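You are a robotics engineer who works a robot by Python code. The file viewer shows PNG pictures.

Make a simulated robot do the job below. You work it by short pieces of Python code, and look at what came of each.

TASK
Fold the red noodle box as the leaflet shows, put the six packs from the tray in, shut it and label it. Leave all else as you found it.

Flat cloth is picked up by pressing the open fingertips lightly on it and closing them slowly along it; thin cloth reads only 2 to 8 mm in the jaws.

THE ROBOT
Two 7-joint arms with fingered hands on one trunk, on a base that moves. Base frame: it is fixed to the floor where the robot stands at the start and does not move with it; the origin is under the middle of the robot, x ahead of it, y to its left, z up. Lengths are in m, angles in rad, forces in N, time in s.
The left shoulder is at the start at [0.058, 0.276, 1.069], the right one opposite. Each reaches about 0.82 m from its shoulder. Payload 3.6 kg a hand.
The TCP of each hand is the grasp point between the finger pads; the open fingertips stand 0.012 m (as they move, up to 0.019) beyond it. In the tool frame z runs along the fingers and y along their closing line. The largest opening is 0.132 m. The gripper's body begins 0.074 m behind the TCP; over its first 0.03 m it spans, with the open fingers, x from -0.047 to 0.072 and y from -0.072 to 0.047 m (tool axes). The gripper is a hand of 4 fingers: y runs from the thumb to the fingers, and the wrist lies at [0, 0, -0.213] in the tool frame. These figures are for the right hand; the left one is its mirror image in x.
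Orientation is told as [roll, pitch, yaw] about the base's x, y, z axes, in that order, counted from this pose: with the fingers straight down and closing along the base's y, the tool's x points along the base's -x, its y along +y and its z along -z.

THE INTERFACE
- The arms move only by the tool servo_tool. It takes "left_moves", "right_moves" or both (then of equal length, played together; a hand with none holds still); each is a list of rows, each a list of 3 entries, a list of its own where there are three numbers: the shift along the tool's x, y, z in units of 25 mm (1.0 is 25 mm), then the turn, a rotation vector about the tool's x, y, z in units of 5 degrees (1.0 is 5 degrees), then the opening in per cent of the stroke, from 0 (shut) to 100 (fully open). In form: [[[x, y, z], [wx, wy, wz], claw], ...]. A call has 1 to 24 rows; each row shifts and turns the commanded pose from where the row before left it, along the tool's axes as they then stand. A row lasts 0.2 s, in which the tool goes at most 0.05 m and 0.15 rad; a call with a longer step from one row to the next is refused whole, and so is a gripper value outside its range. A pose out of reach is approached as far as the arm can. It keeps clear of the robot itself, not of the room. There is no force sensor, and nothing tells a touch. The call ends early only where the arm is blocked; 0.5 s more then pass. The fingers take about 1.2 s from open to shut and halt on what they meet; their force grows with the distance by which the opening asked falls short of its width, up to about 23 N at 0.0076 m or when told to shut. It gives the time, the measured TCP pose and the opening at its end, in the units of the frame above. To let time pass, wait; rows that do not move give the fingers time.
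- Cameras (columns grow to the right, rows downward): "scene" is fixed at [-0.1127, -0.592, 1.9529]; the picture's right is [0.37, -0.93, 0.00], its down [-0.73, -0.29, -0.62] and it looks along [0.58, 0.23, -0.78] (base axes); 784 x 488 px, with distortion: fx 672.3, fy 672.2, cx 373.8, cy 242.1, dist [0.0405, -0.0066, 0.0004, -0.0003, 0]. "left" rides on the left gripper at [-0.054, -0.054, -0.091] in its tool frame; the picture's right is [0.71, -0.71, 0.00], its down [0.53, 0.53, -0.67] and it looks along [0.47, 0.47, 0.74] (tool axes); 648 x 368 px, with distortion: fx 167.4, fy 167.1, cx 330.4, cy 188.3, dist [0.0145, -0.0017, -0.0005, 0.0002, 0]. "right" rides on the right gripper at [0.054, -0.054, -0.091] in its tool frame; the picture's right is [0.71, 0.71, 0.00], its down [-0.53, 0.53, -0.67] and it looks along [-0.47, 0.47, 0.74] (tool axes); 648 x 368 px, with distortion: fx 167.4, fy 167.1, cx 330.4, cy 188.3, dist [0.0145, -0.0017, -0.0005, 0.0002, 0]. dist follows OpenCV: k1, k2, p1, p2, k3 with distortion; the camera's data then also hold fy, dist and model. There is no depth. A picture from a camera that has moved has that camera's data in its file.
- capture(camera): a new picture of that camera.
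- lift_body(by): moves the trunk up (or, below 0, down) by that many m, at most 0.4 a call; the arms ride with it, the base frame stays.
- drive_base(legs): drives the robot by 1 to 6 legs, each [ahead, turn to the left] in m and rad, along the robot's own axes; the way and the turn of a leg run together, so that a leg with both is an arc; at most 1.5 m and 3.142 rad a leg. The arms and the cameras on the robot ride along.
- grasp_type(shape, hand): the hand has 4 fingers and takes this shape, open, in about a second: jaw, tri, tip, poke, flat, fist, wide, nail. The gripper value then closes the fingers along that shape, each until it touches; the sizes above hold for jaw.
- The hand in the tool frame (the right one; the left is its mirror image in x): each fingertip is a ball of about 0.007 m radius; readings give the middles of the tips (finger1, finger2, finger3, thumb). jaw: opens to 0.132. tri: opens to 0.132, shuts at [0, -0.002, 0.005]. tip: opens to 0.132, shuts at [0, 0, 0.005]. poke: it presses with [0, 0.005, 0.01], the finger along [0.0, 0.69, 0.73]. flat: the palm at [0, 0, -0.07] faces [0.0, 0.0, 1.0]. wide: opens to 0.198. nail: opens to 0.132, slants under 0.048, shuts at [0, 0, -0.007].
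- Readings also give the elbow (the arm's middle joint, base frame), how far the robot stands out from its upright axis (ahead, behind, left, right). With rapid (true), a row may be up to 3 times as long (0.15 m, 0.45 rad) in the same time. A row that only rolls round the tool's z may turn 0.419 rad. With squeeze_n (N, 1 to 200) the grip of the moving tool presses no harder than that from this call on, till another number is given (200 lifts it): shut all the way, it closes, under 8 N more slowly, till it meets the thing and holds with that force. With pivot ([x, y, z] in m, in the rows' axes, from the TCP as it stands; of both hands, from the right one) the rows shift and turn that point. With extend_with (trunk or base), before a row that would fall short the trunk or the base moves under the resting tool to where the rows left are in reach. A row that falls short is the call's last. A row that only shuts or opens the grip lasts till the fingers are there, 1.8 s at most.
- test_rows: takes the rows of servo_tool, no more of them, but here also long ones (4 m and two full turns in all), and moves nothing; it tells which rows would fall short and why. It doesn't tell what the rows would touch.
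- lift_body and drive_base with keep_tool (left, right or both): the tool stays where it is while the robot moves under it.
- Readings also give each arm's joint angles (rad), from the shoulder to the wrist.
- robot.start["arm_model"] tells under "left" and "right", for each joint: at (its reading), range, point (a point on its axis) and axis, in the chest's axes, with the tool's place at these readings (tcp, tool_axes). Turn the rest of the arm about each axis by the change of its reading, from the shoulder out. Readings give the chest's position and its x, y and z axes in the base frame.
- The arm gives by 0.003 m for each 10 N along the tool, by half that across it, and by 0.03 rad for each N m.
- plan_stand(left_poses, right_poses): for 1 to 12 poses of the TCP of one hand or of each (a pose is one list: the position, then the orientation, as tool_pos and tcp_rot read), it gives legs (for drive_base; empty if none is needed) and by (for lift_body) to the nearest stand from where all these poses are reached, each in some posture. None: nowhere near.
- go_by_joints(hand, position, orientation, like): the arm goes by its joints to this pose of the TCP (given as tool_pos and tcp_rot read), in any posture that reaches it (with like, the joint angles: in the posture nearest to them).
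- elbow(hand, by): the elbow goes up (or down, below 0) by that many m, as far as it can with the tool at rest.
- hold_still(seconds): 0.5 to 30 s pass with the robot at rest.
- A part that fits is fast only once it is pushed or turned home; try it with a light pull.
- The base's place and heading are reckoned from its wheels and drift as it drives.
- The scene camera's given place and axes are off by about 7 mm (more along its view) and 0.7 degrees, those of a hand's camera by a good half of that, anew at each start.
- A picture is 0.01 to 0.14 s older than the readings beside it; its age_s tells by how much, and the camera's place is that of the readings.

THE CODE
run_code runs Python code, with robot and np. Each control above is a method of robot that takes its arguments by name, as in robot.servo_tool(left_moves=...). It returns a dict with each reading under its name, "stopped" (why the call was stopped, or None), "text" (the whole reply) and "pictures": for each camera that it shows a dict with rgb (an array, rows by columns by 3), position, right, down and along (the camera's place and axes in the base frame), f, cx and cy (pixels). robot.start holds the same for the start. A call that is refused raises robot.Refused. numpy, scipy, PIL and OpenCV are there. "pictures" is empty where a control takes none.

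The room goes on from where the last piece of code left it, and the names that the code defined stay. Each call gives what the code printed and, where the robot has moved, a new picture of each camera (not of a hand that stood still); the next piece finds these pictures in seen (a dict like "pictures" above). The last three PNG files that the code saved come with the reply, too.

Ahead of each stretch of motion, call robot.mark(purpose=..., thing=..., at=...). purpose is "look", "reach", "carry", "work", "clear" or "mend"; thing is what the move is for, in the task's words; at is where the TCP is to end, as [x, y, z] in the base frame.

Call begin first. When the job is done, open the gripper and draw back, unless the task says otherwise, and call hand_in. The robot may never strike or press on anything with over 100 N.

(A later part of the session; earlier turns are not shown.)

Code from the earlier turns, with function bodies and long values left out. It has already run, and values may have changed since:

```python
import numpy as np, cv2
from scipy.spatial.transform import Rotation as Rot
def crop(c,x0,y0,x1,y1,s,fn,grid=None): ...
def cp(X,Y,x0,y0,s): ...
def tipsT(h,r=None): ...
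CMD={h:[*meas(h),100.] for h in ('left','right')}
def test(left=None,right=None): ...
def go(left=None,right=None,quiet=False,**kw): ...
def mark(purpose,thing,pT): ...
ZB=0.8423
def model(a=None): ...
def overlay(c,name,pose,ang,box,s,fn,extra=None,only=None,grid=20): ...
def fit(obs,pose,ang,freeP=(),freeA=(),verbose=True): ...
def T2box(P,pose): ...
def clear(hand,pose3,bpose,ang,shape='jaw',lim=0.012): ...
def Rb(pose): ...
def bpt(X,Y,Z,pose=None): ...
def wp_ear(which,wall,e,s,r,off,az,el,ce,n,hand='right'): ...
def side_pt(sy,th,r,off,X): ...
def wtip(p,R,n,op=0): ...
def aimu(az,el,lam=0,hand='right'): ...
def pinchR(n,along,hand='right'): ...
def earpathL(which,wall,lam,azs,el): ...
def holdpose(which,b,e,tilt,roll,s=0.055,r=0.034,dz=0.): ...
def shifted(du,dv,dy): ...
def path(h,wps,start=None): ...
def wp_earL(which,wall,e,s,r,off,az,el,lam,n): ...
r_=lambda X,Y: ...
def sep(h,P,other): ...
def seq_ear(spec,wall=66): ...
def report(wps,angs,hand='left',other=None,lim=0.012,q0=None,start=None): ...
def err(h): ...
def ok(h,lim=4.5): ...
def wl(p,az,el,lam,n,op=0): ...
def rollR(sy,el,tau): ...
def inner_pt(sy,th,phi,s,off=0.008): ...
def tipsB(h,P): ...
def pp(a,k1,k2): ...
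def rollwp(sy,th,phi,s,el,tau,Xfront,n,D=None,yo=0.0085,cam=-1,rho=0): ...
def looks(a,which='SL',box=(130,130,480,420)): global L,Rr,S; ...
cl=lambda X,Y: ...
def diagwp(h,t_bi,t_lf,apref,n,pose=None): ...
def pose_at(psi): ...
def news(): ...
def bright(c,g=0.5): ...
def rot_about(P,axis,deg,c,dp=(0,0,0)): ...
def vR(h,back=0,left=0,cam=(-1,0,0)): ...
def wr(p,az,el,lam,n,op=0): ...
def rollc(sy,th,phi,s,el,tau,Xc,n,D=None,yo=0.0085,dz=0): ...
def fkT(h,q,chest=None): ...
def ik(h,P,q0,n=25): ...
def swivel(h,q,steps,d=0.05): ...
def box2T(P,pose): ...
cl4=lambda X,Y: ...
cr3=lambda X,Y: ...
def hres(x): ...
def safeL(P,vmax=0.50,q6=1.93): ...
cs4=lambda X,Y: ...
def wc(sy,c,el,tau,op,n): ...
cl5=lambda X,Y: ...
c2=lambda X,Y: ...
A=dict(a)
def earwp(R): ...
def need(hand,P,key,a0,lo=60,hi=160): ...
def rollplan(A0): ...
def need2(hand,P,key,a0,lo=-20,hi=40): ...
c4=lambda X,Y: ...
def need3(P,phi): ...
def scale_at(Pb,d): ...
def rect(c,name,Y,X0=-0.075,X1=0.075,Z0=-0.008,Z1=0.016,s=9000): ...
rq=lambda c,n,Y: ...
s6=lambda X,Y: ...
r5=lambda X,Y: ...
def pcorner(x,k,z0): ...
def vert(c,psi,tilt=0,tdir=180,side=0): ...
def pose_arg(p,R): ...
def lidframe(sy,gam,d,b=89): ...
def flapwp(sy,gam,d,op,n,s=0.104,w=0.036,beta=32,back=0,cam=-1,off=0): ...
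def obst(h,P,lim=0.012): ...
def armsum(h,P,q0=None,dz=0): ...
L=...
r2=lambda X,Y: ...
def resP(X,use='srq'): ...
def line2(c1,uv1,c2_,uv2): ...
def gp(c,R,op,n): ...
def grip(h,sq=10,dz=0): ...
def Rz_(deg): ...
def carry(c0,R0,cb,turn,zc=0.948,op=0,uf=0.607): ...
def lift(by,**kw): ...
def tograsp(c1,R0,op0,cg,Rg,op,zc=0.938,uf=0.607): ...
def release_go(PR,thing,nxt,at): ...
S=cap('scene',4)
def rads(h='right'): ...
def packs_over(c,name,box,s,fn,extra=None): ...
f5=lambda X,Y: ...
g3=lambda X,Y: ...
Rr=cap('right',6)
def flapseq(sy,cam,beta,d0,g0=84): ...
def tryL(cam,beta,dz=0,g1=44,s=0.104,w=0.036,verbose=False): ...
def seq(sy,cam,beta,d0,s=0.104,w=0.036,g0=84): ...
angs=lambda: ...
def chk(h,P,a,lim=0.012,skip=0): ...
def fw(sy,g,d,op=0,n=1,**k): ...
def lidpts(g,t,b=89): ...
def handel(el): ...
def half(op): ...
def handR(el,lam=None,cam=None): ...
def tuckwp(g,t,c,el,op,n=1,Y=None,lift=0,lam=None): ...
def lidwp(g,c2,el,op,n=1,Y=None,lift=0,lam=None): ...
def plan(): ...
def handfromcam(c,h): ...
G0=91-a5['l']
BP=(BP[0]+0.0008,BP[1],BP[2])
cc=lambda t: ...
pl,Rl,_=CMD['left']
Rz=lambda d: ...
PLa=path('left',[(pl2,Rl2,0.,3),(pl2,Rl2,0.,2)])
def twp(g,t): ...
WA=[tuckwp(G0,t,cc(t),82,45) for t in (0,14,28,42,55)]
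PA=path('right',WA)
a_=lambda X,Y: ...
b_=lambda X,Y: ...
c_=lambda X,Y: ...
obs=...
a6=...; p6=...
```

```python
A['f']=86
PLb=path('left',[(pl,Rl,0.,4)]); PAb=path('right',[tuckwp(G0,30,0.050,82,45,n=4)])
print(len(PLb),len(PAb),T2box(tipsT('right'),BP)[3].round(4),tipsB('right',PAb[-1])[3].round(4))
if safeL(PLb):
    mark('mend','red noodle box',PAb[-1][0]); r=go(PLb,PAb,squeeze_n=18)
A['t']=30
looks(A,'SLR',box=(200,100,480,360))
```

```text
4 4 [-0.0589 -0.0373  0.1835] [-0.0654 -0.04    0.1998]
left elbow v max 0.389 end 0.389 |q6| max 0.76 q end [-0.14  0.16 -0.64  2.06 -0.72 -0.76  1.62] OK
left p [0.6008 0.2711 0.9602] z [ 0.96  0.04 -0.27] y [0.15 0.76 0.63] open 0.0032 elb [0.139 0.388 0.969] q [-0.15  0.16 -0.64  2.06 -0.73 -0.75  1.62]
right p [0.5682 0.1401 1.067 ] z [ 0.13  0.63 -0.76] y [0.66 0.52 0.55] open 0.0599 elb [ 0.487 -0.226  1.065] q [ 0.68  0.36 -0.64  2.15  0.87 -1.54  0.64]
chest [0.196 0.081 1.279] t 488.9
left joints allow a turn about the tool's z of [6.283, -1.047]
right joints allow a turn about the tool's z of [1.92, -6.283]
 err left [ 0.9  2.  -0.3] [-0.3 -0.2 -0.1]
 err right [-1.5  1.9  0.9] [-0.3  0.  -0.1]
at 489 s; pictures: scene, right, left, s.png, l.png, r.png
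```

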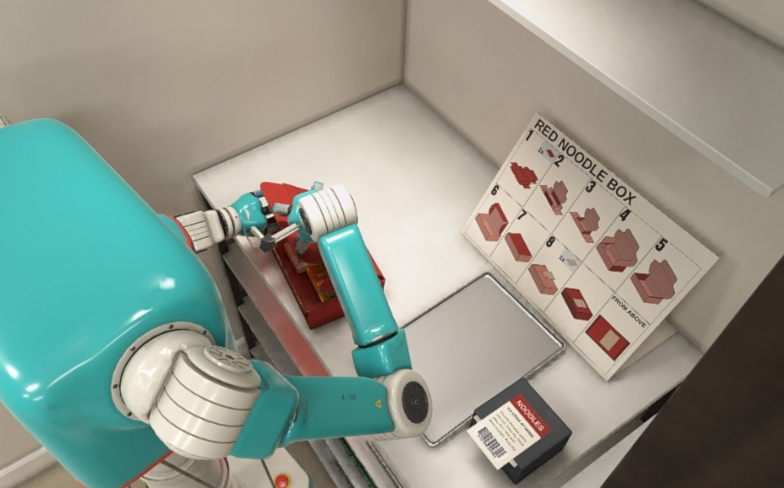

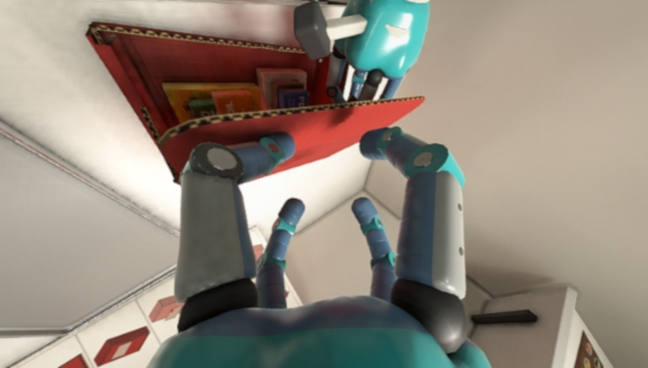

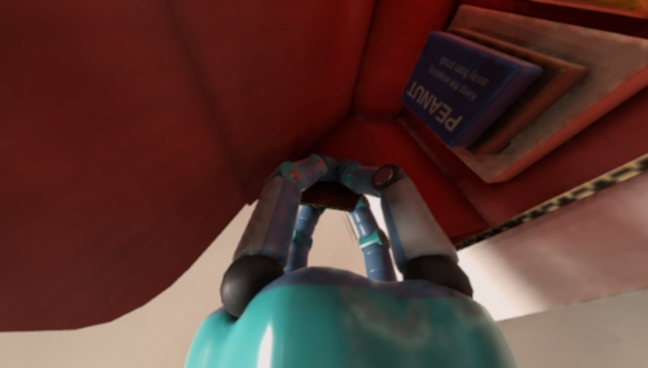

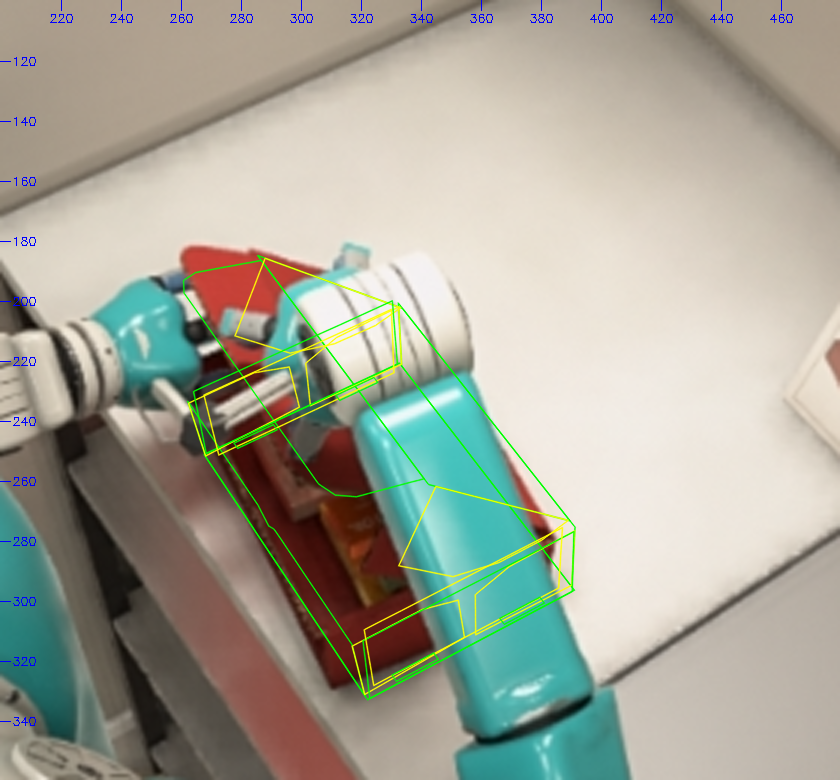

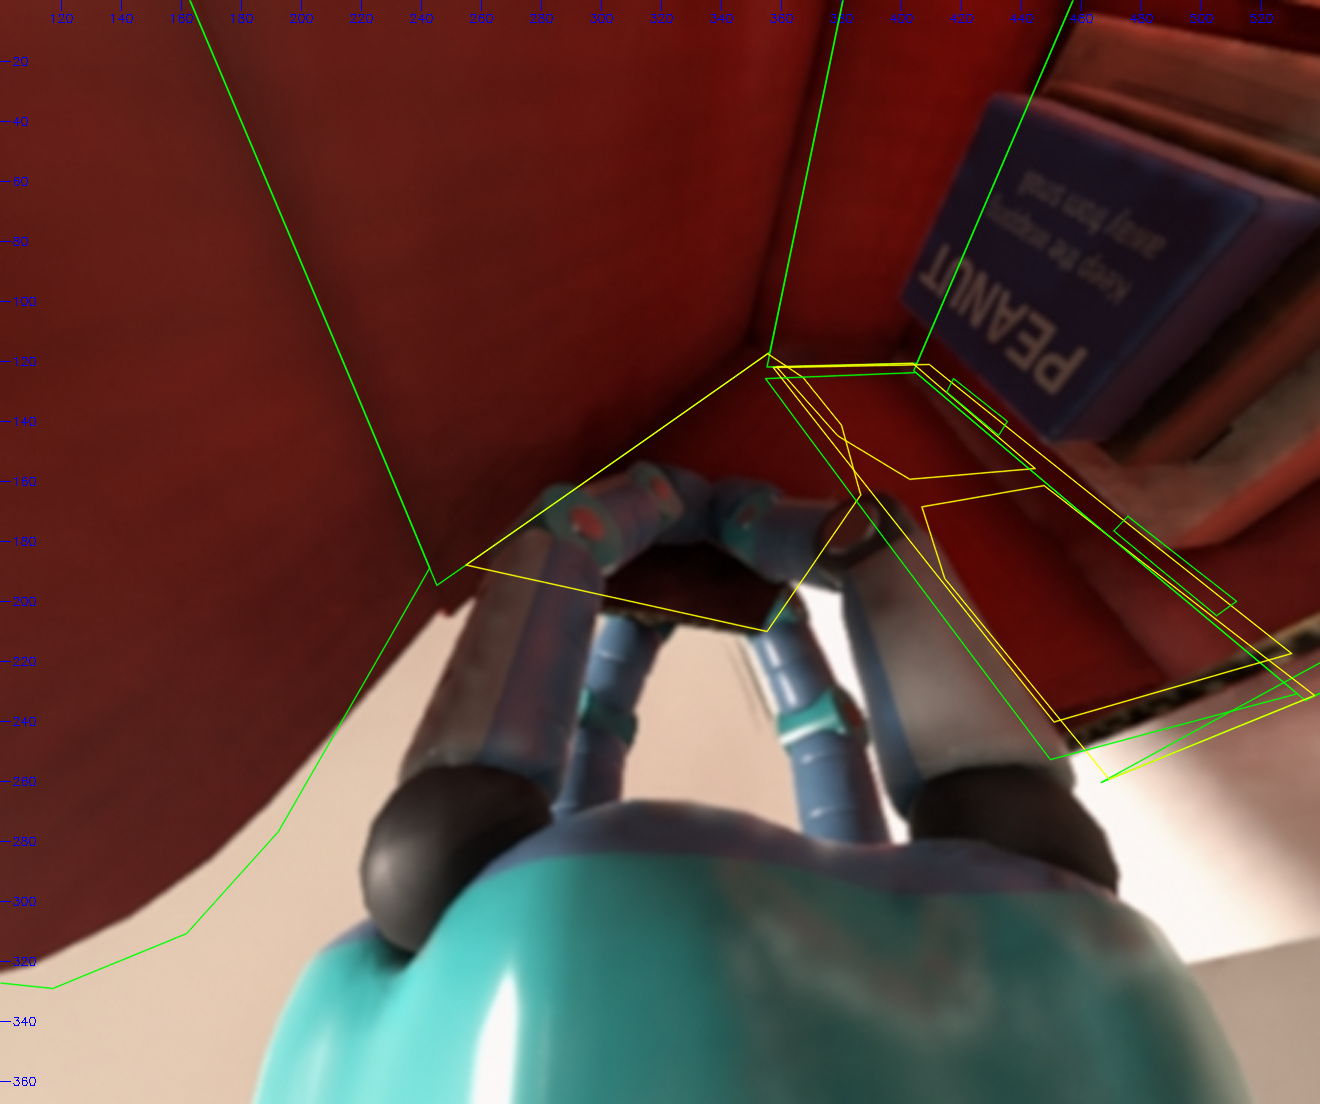

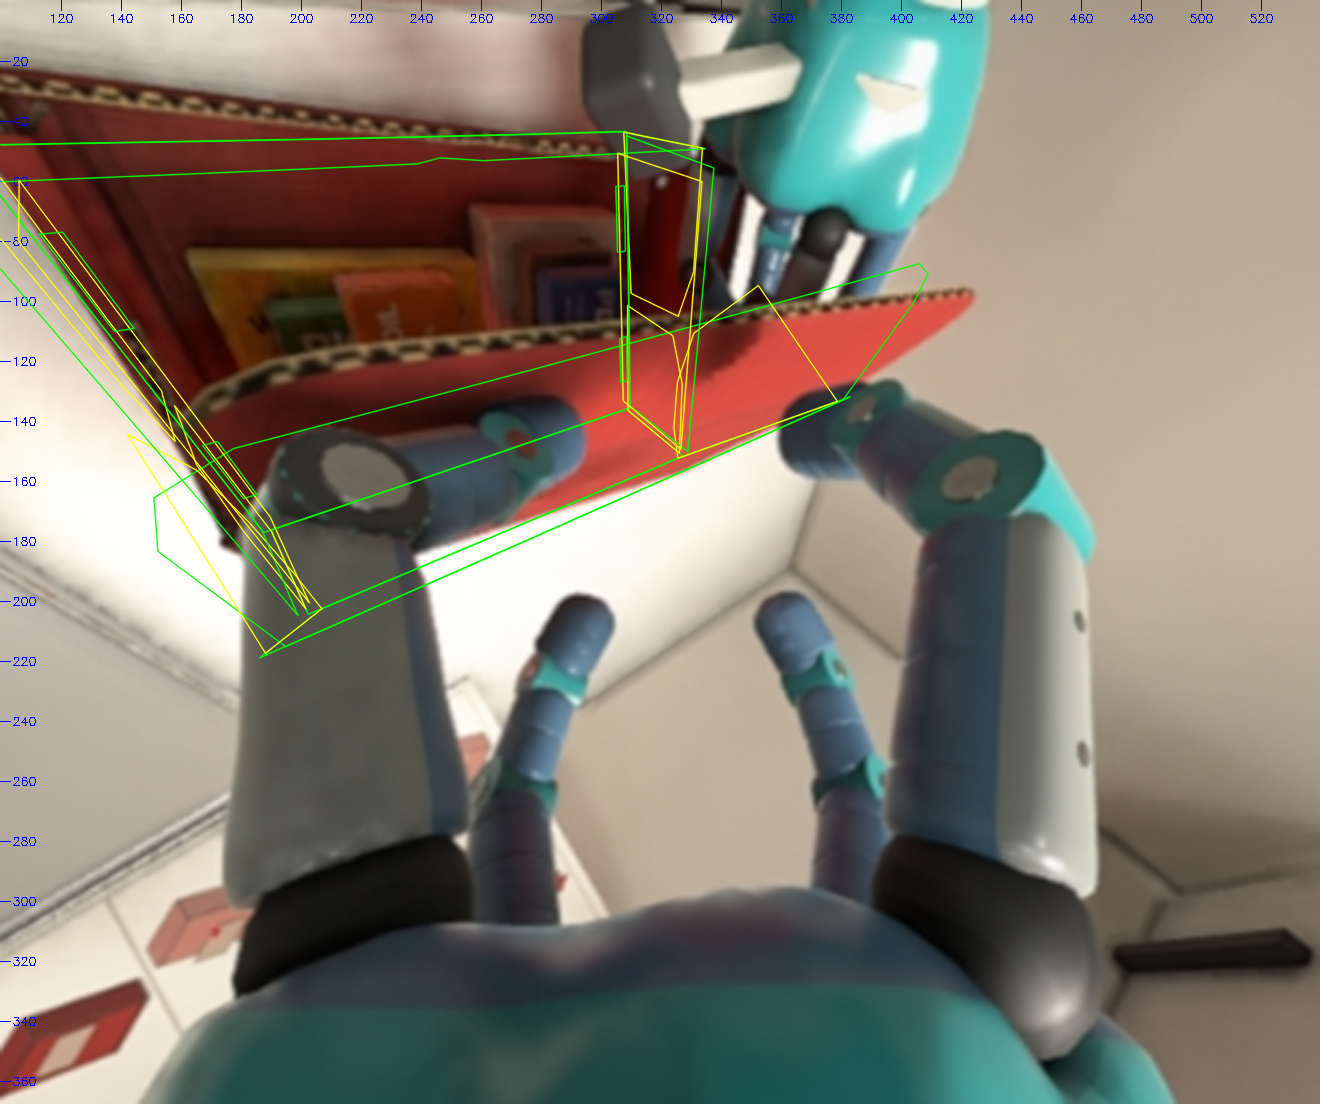

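```python
crop(bright(S,0.8),240,170,410,350,5.5,'a.png',10)
crop(bright(Rr,0.6),60,0,460,230,3.3,'b.png',20)
crop(bright(L,0.6),0,0,648,368,2,'c.png',20)
```

```text
at 489 s; pictures: a.png, b.png, c.png
```

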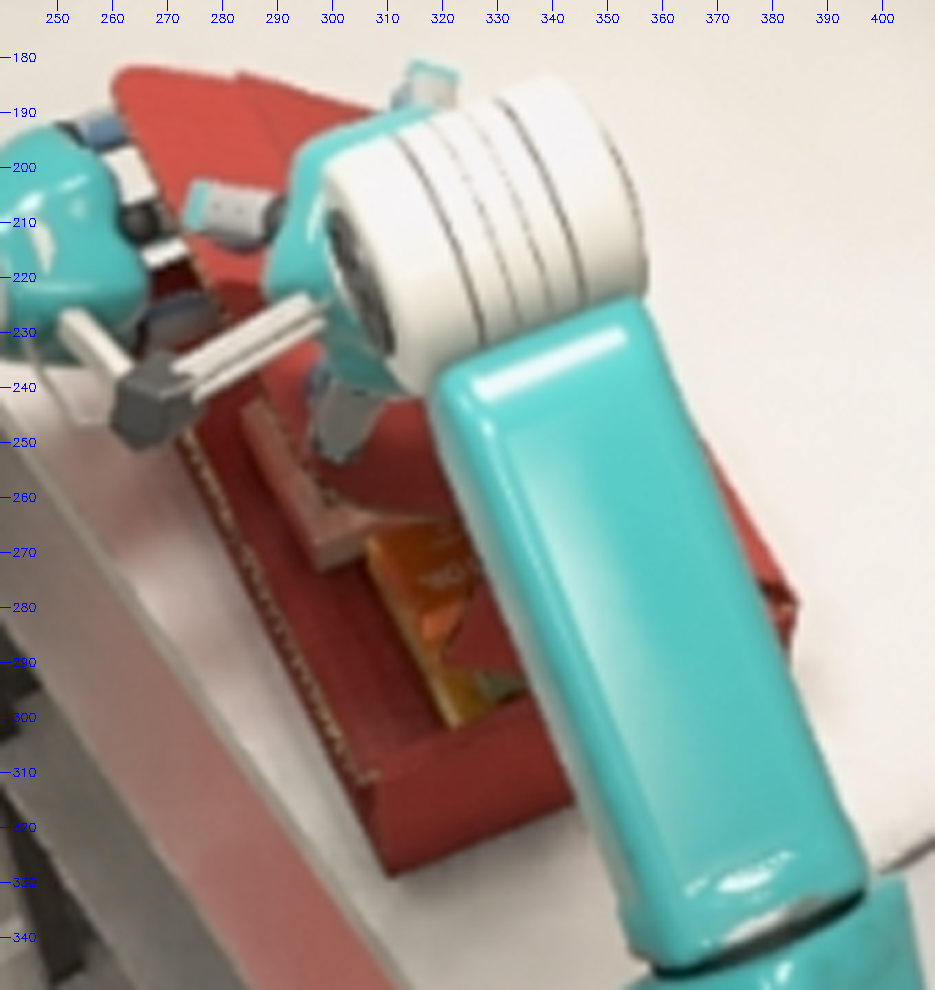

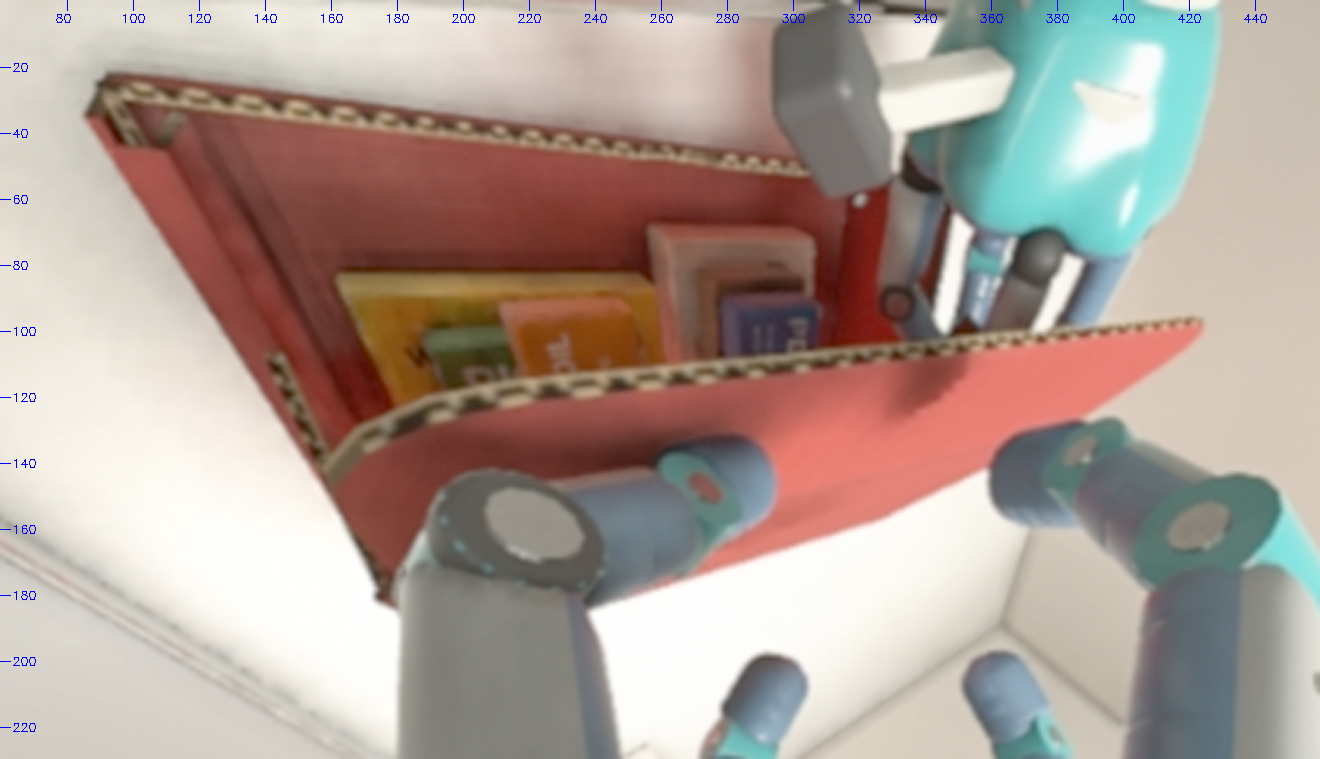

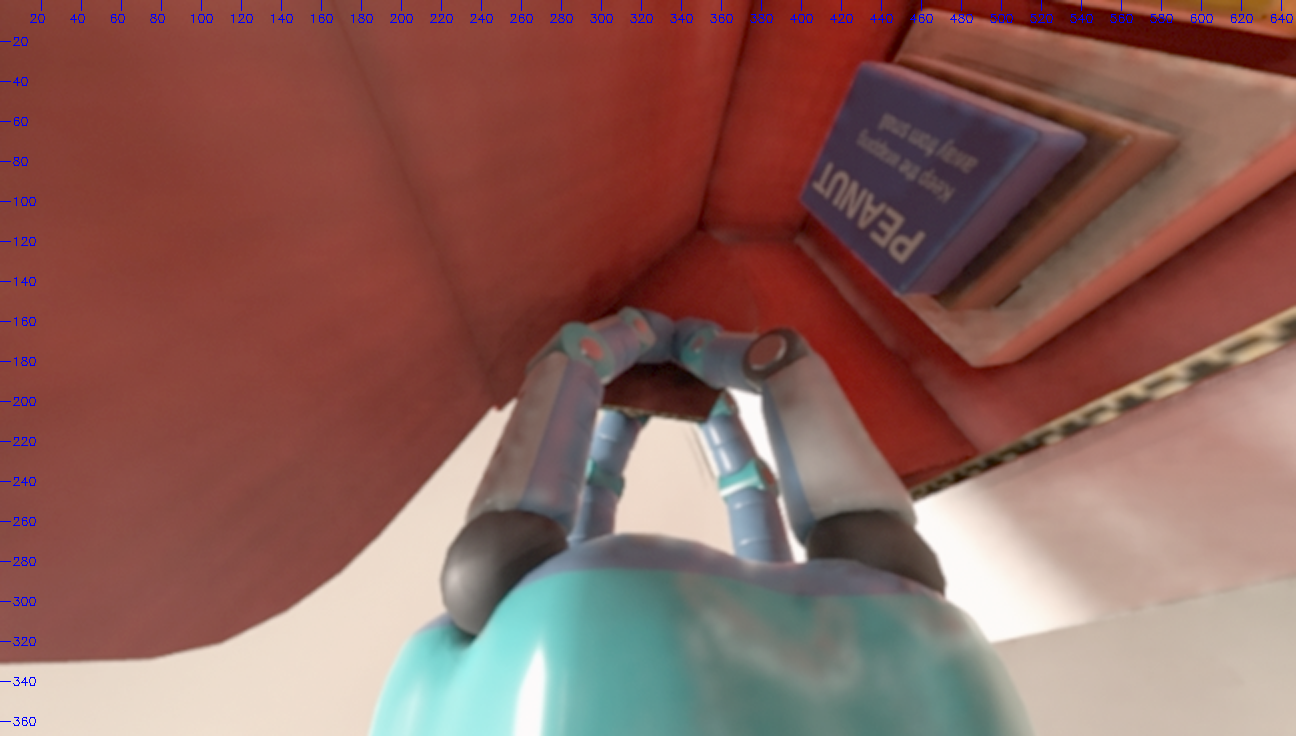

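```python
obs=[(S,'scene','b',1,a_(794,604)),(S,'scene','base',0,a_(393,875)),(S,'scene','l',2,a_(239,75)),(S,'scene','dR',4,a_(446,668)),
 (Rr,'right','l',1,b_(380,598)),(Rr,'right','base',0,b_(113,77)),(Rr,'right','f',1,b_(112,90)),(Rr,'right','f',('e',4),b_(790,168)),(Rr,'right','dR',4,b_(276,357)),(Rr,'right','l',3,b_(886,517)),
 (Rr,'right','t',('e',3),b_(600,380)),(Rr,'right','t',('e',3),b_(1000,340)),(L,'left','l',2,c_(498,408)),(L,'left','t',('e',3),c_(60,660)),(L,'left','b',2,c_(704,232)),(L,'left','base',2,c_(800,236))]
p6,a6=fit(obs,list(BP)+[0,0,0],A,(0,1,2,3,4,5),('l','t','f','dR'))
overlay(S,'scene',p6,a6,(240,170,410,350),5.5,'s.png'); overlay(Rr,'right',p6,a6,(60,0,460,230),3.3,'r.png'); overlay(L,'left',p6,a6,(0,0,648,368),2,'l.png')
print(box2T(model(a6)['base'],p6).round(4))
R6=Rot.from_euler('xyz',[p6[5],p6[3],p6[2]],degrees=True).as_matrix(); o6=np.array([p6[0],p6[1],ZB+p6[4]])
tb=(tipsT('right')-o6)@R6; C,es,nl,et,nt=lidpts(91-a6['l'],a6['t']); print('ball c,n',(tb[3]-C)@et,(tb[3]-C)@nt,tb[3])
tl=(tipsT('left')-o6)@R6; H,es,ew,no=lidframe(1,91-a6['l'],90); print('left s,w',((tl-H)@es).round(4),((tl-H)@ew).round(4),tl[:,1].round(4), rads('left'))
```

```text
pose [ 0.6088  0.1676 -8.4318 -0.3517  0.0026  1.3706] {'l': 47.1, 't': 9.0, 'f': 85.7, 'dR': 88.9} res 2.1
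[[0.5145 0.0644 0.8416]
 [0.6692 0.0415 0.8426]
 [0.7031 0.2709 0.8481]
 [0.5484 0.2938 0.8472]]
ball c,n 0.0400594688022885 0.008071006270678754 [-0.05564292 -0.04718562  0.19921967]
left s,w [0.1032 0.1043 0.0984 0.0984] [0.0287 0.0316 0.041  0.0381] [0.1005 0.1112 0.11   0.1   ] [0.00802247 0.00810247 0.00830963 0.00610328]
at 489 s; pictures: s.png, r.png, l.png
```

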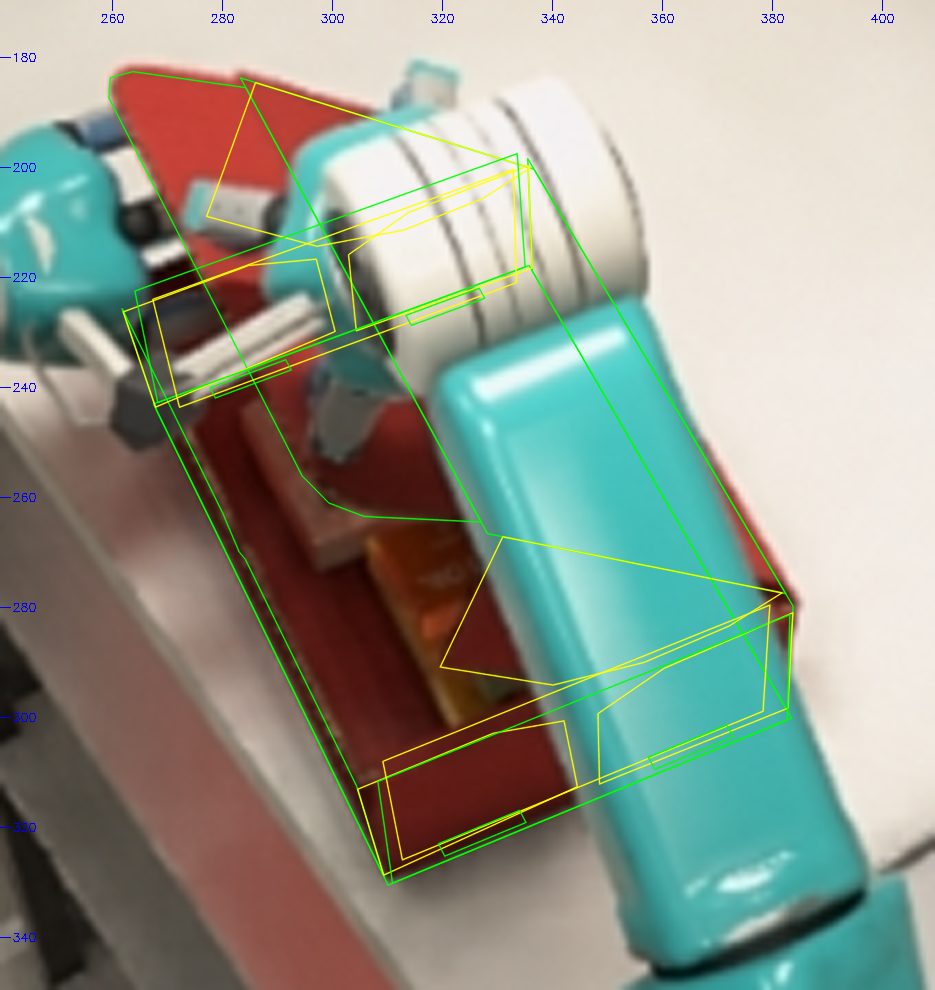

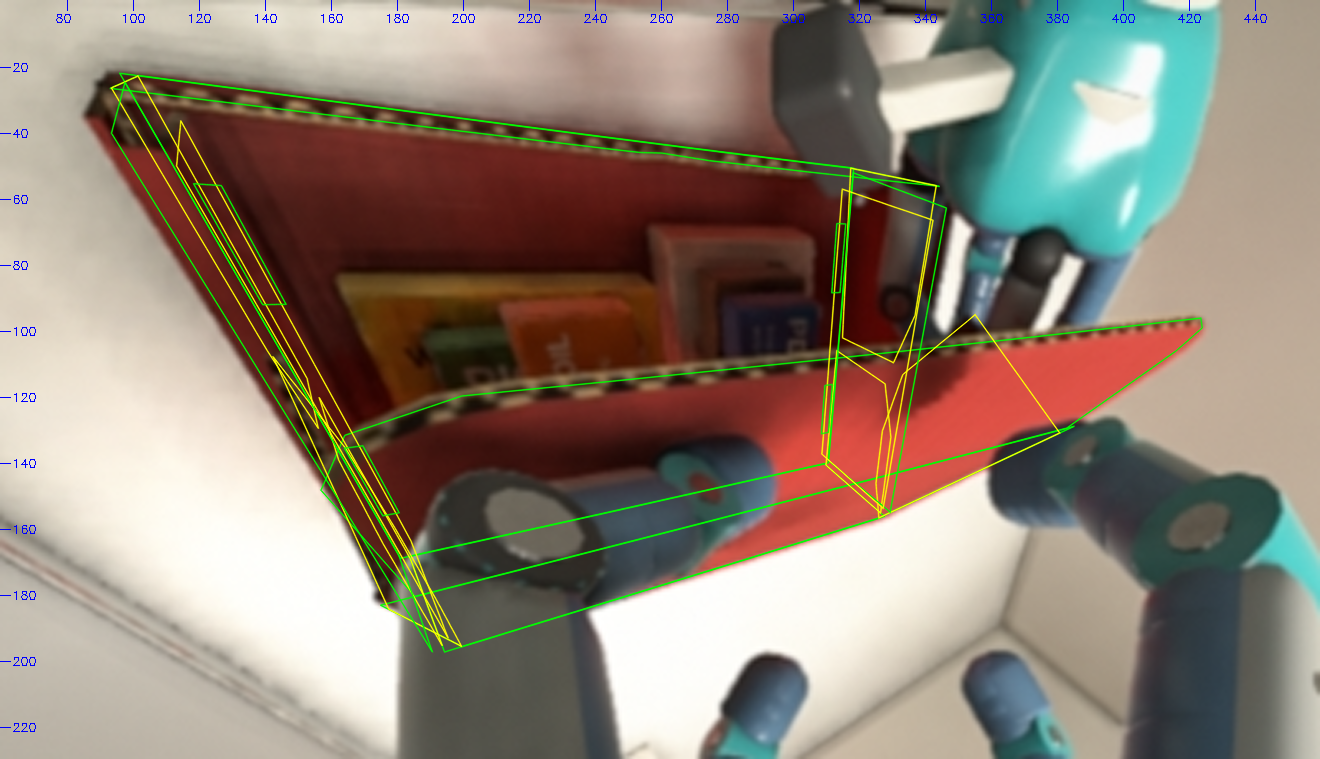

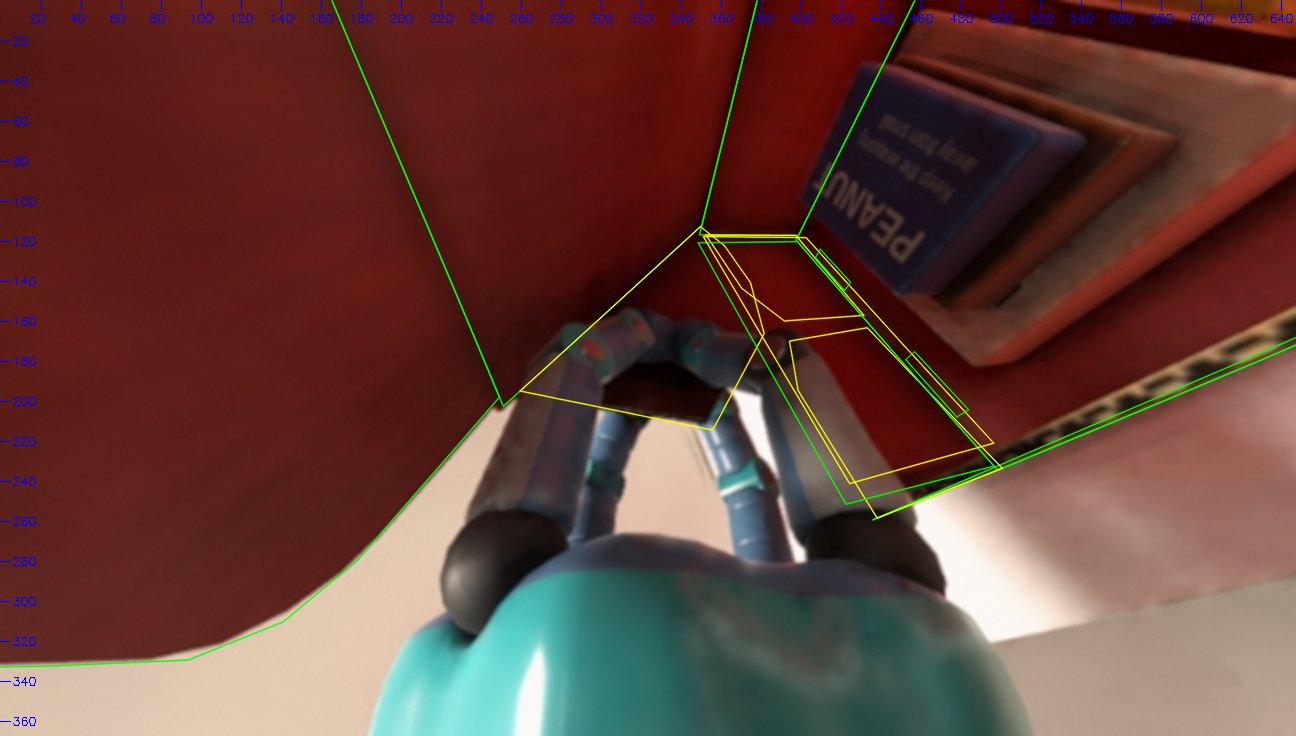

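```python
BP=(float(p6[0]),float(p6[1])-0.002,float(p6[2])); G0=45.0; A.update(l=91-G0,t=0,dR=89,dL=91)
def edgewp(g,t,phi,el,op,n=1,Y=-0.015,gap=0,inw=0):
    C,es,nl,et,nt=lidpts(g,t); R,f,rt=handR(el); ph=np.radians(phi)
    p=C+(0.062-inw)*et+0.0015*nt+(0.0072+gap)*(nt*np.cos(ph)+et*np.sin(ph))-(f+rt)*half(op)+[0,Y,0]
    return (bpt(*p)-R[:,2]*0.005,R,float(op),n)
pr,Rr0,_=CMD['right']; C,es,nl,et,nt=lidpts(G0,5)
W=[(pr+Rb(BP)@(nt*0.015),Rr0,50.,2),edgewp(G0,0,35,86,66,3,gap=0.007)]
PR=path('right',W); chk('right',PR,A,0.012); armsum('right',PR); print([sep('right',p,CMD['left']) for p in PR])
TT=[(0,45,86),(10,45,78),(19,45,69),(28,45,60),(45,27,58),(60,12,58),(75,0,58)]
for t,ph,el in TT:
    w=edgewp(G0,t,ph,el,66); print(t,clear('right',w[:3],BP,dict(A,t=t)),sep('right',w[:3],CMD['left']))
armsum('right',PR+path('right',[edgewp(G0,t,ph,el,66) for t,ph,el in TT],PR[-1])); test(None,PR+path('right',[edgewp(G0,t,ph,el,66) for t,ph,el in TT],PR[-1]))
```

```text
right 0 {'t': 'f4 -4'}
   right 1 {'t': 'f4 2'}
   right 2 {'t': 'f4 3'}
   right 3 {'t': 'f4 4'}
   right 4 {'t': 'f4 7'}
right 5 q min [ 0.68  0.23 -0.63  2.04  0.84 -1.61  0.62] max [ 0.8   0.37 -0.61  2.13  0.91 -1.54  0.81] elbow v -0.229 -0.178 cab 0.276 end [ 0.8   0.23 -0.63  2.04  0.84 -1.61  0.81] [ 0.51 -0.18  1.08]
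[0.065, 0.07, 0.065, 0.062, 0.062]
0 {'t': 'f4 -0'} 0.055
10 {'t': 'f4 -0'} 0.044
19 {'t': 'f4 -0'} 0.035
28 {'t': 'f4 -0'} 0.025
45 {'t': 'f4 0'} 0.009
60 {'t': 'f4 0'} -0.002
75 {'l': 'f3 6', 't': 'f4 0'} -0.002
right 14 q min [ 0.68  0.23 -1.09  2.04  0.19 -1.63  0.62] max [ 0.8   0.37 -0.61  2.26  0.91 -1.48  0.86] elbow v -0.229 -0.178 cab 0.276 end [ 0.71  0.3  -1.09  2.2   0.19 -1.48  0.85] [ 0.49 -0.2   1.06]
right 14 every row is in reach
right
at 489 s; pictures: scene
```

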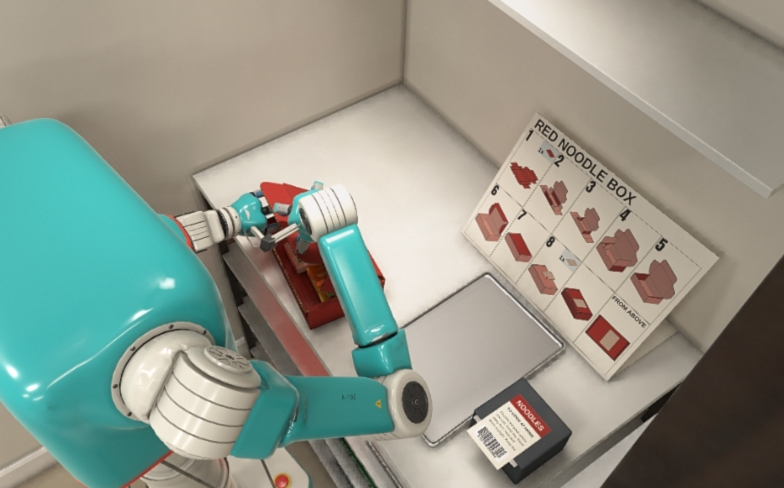

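```python
W=[(pr+Rb(BP)@(nt*0.024),Rr0,50.,2),edgewp(G0,0,25,86,66,3,gap=0.013)]
PR=path('right',W); mark('mend','tuck flap',PR[-1][0]); r=go(None,PR)
looks(A,'SLR',box=(200,100,480,360))
```

```text
left p [0.5999 0.2707 0.9613] z [ 0.96  0.04 -0.28] y [0.15 0.76 0.63] open 0.0033 elb [0.14  0.387 0.967] q [-0.15  0.15 -0.64  2.06 -0.73 -0.76  1.61]
right p [0.5828 0.1796 1.1077] z [ 0.15  0.62 -0.77] y [0.74 0.44 0.5 ] open 0.0854 elb [ 0.519 -0.174  1.093] q [ 0.83  0.24 -0.62  2.03  0.87 -1.62  0.81]
chest [0.196 0.081 1.279] t 490.4
right joints allow a turn about the tool's z of [1.571, -6.283]
 err right [-0.   0.9  0.6] [-0.3 -0.2  0.2]
at 490 s; pictures: scene, right, s.png, l.png, r.png
```

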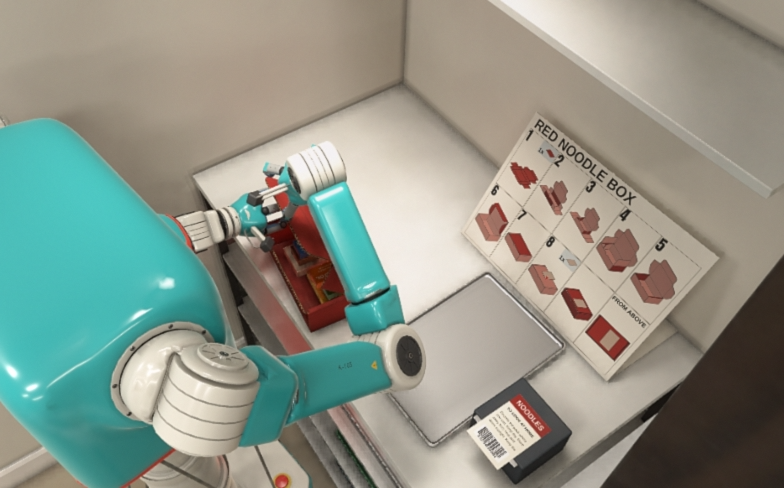

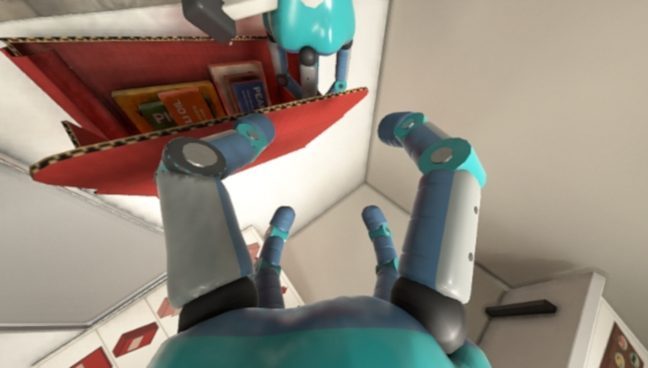

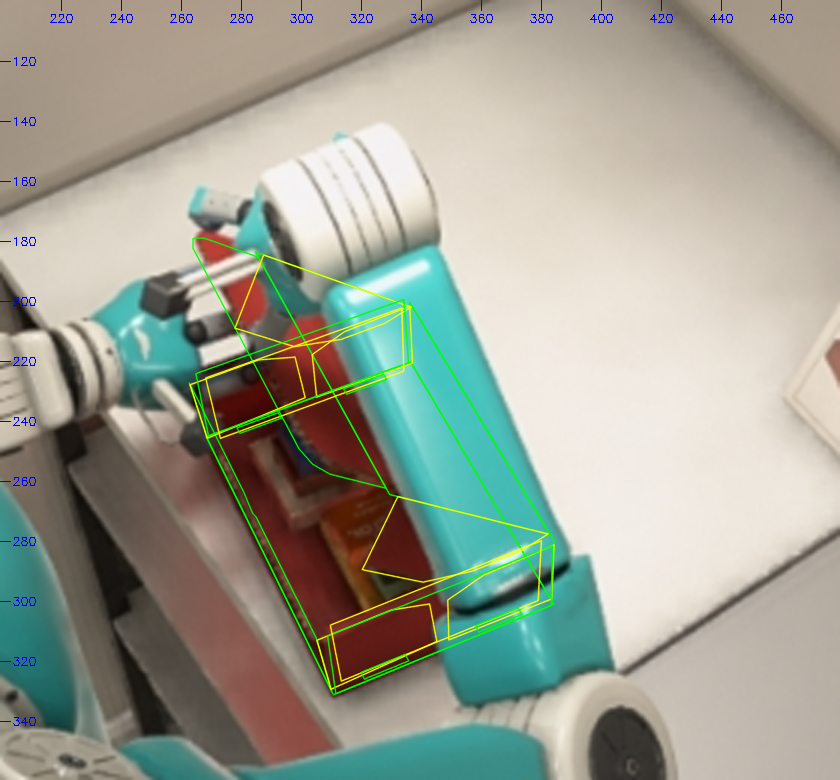

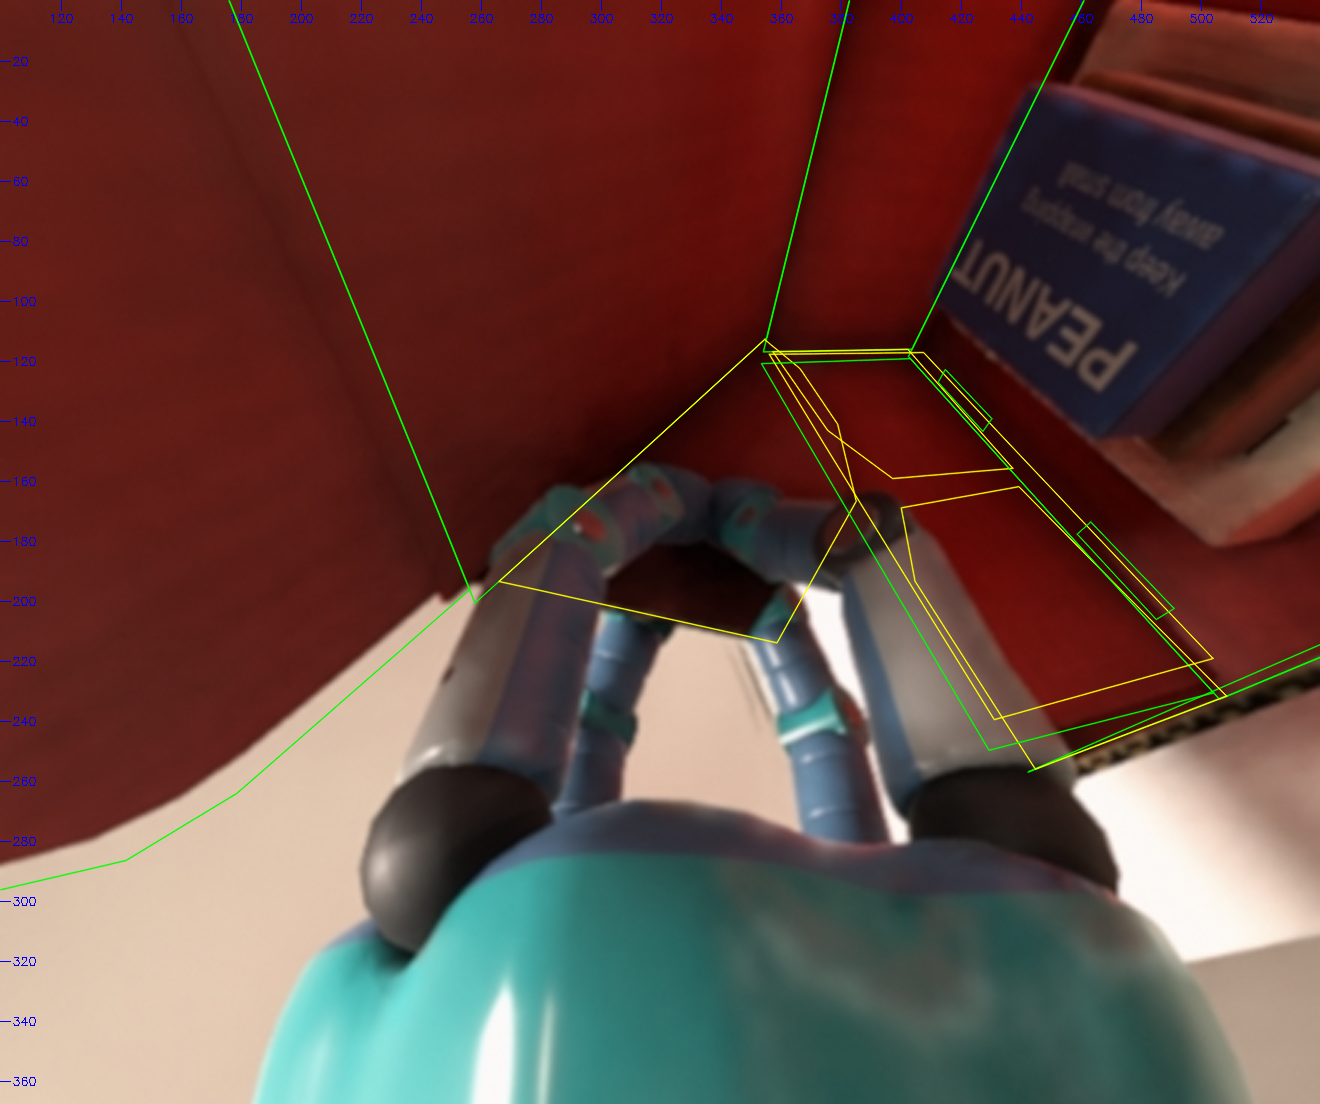

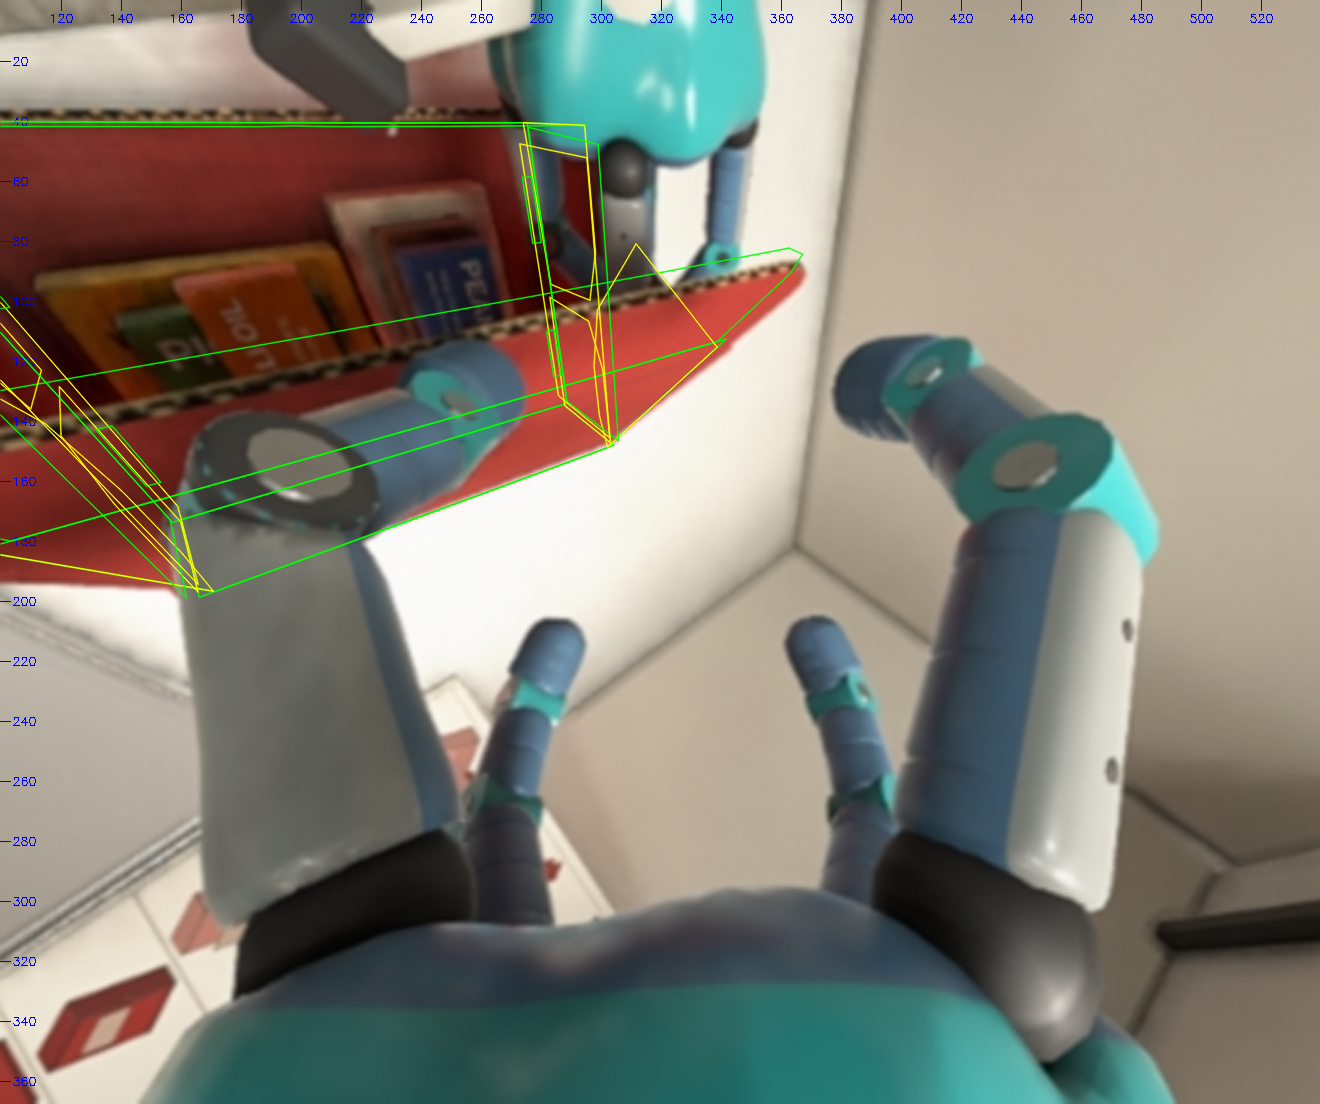

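```python
crop(bright(S,0.8),240,170,410,350,5.5,'a.png',10)
crop(bright(Rr,0.6),0,0,400,230,3.3,'b.png',20)
crop(bright(L,0.6),0,0,648,368,2,'c.png',20)
```

```text
at 490 s; pictures: a.png, b.png, c.png
```

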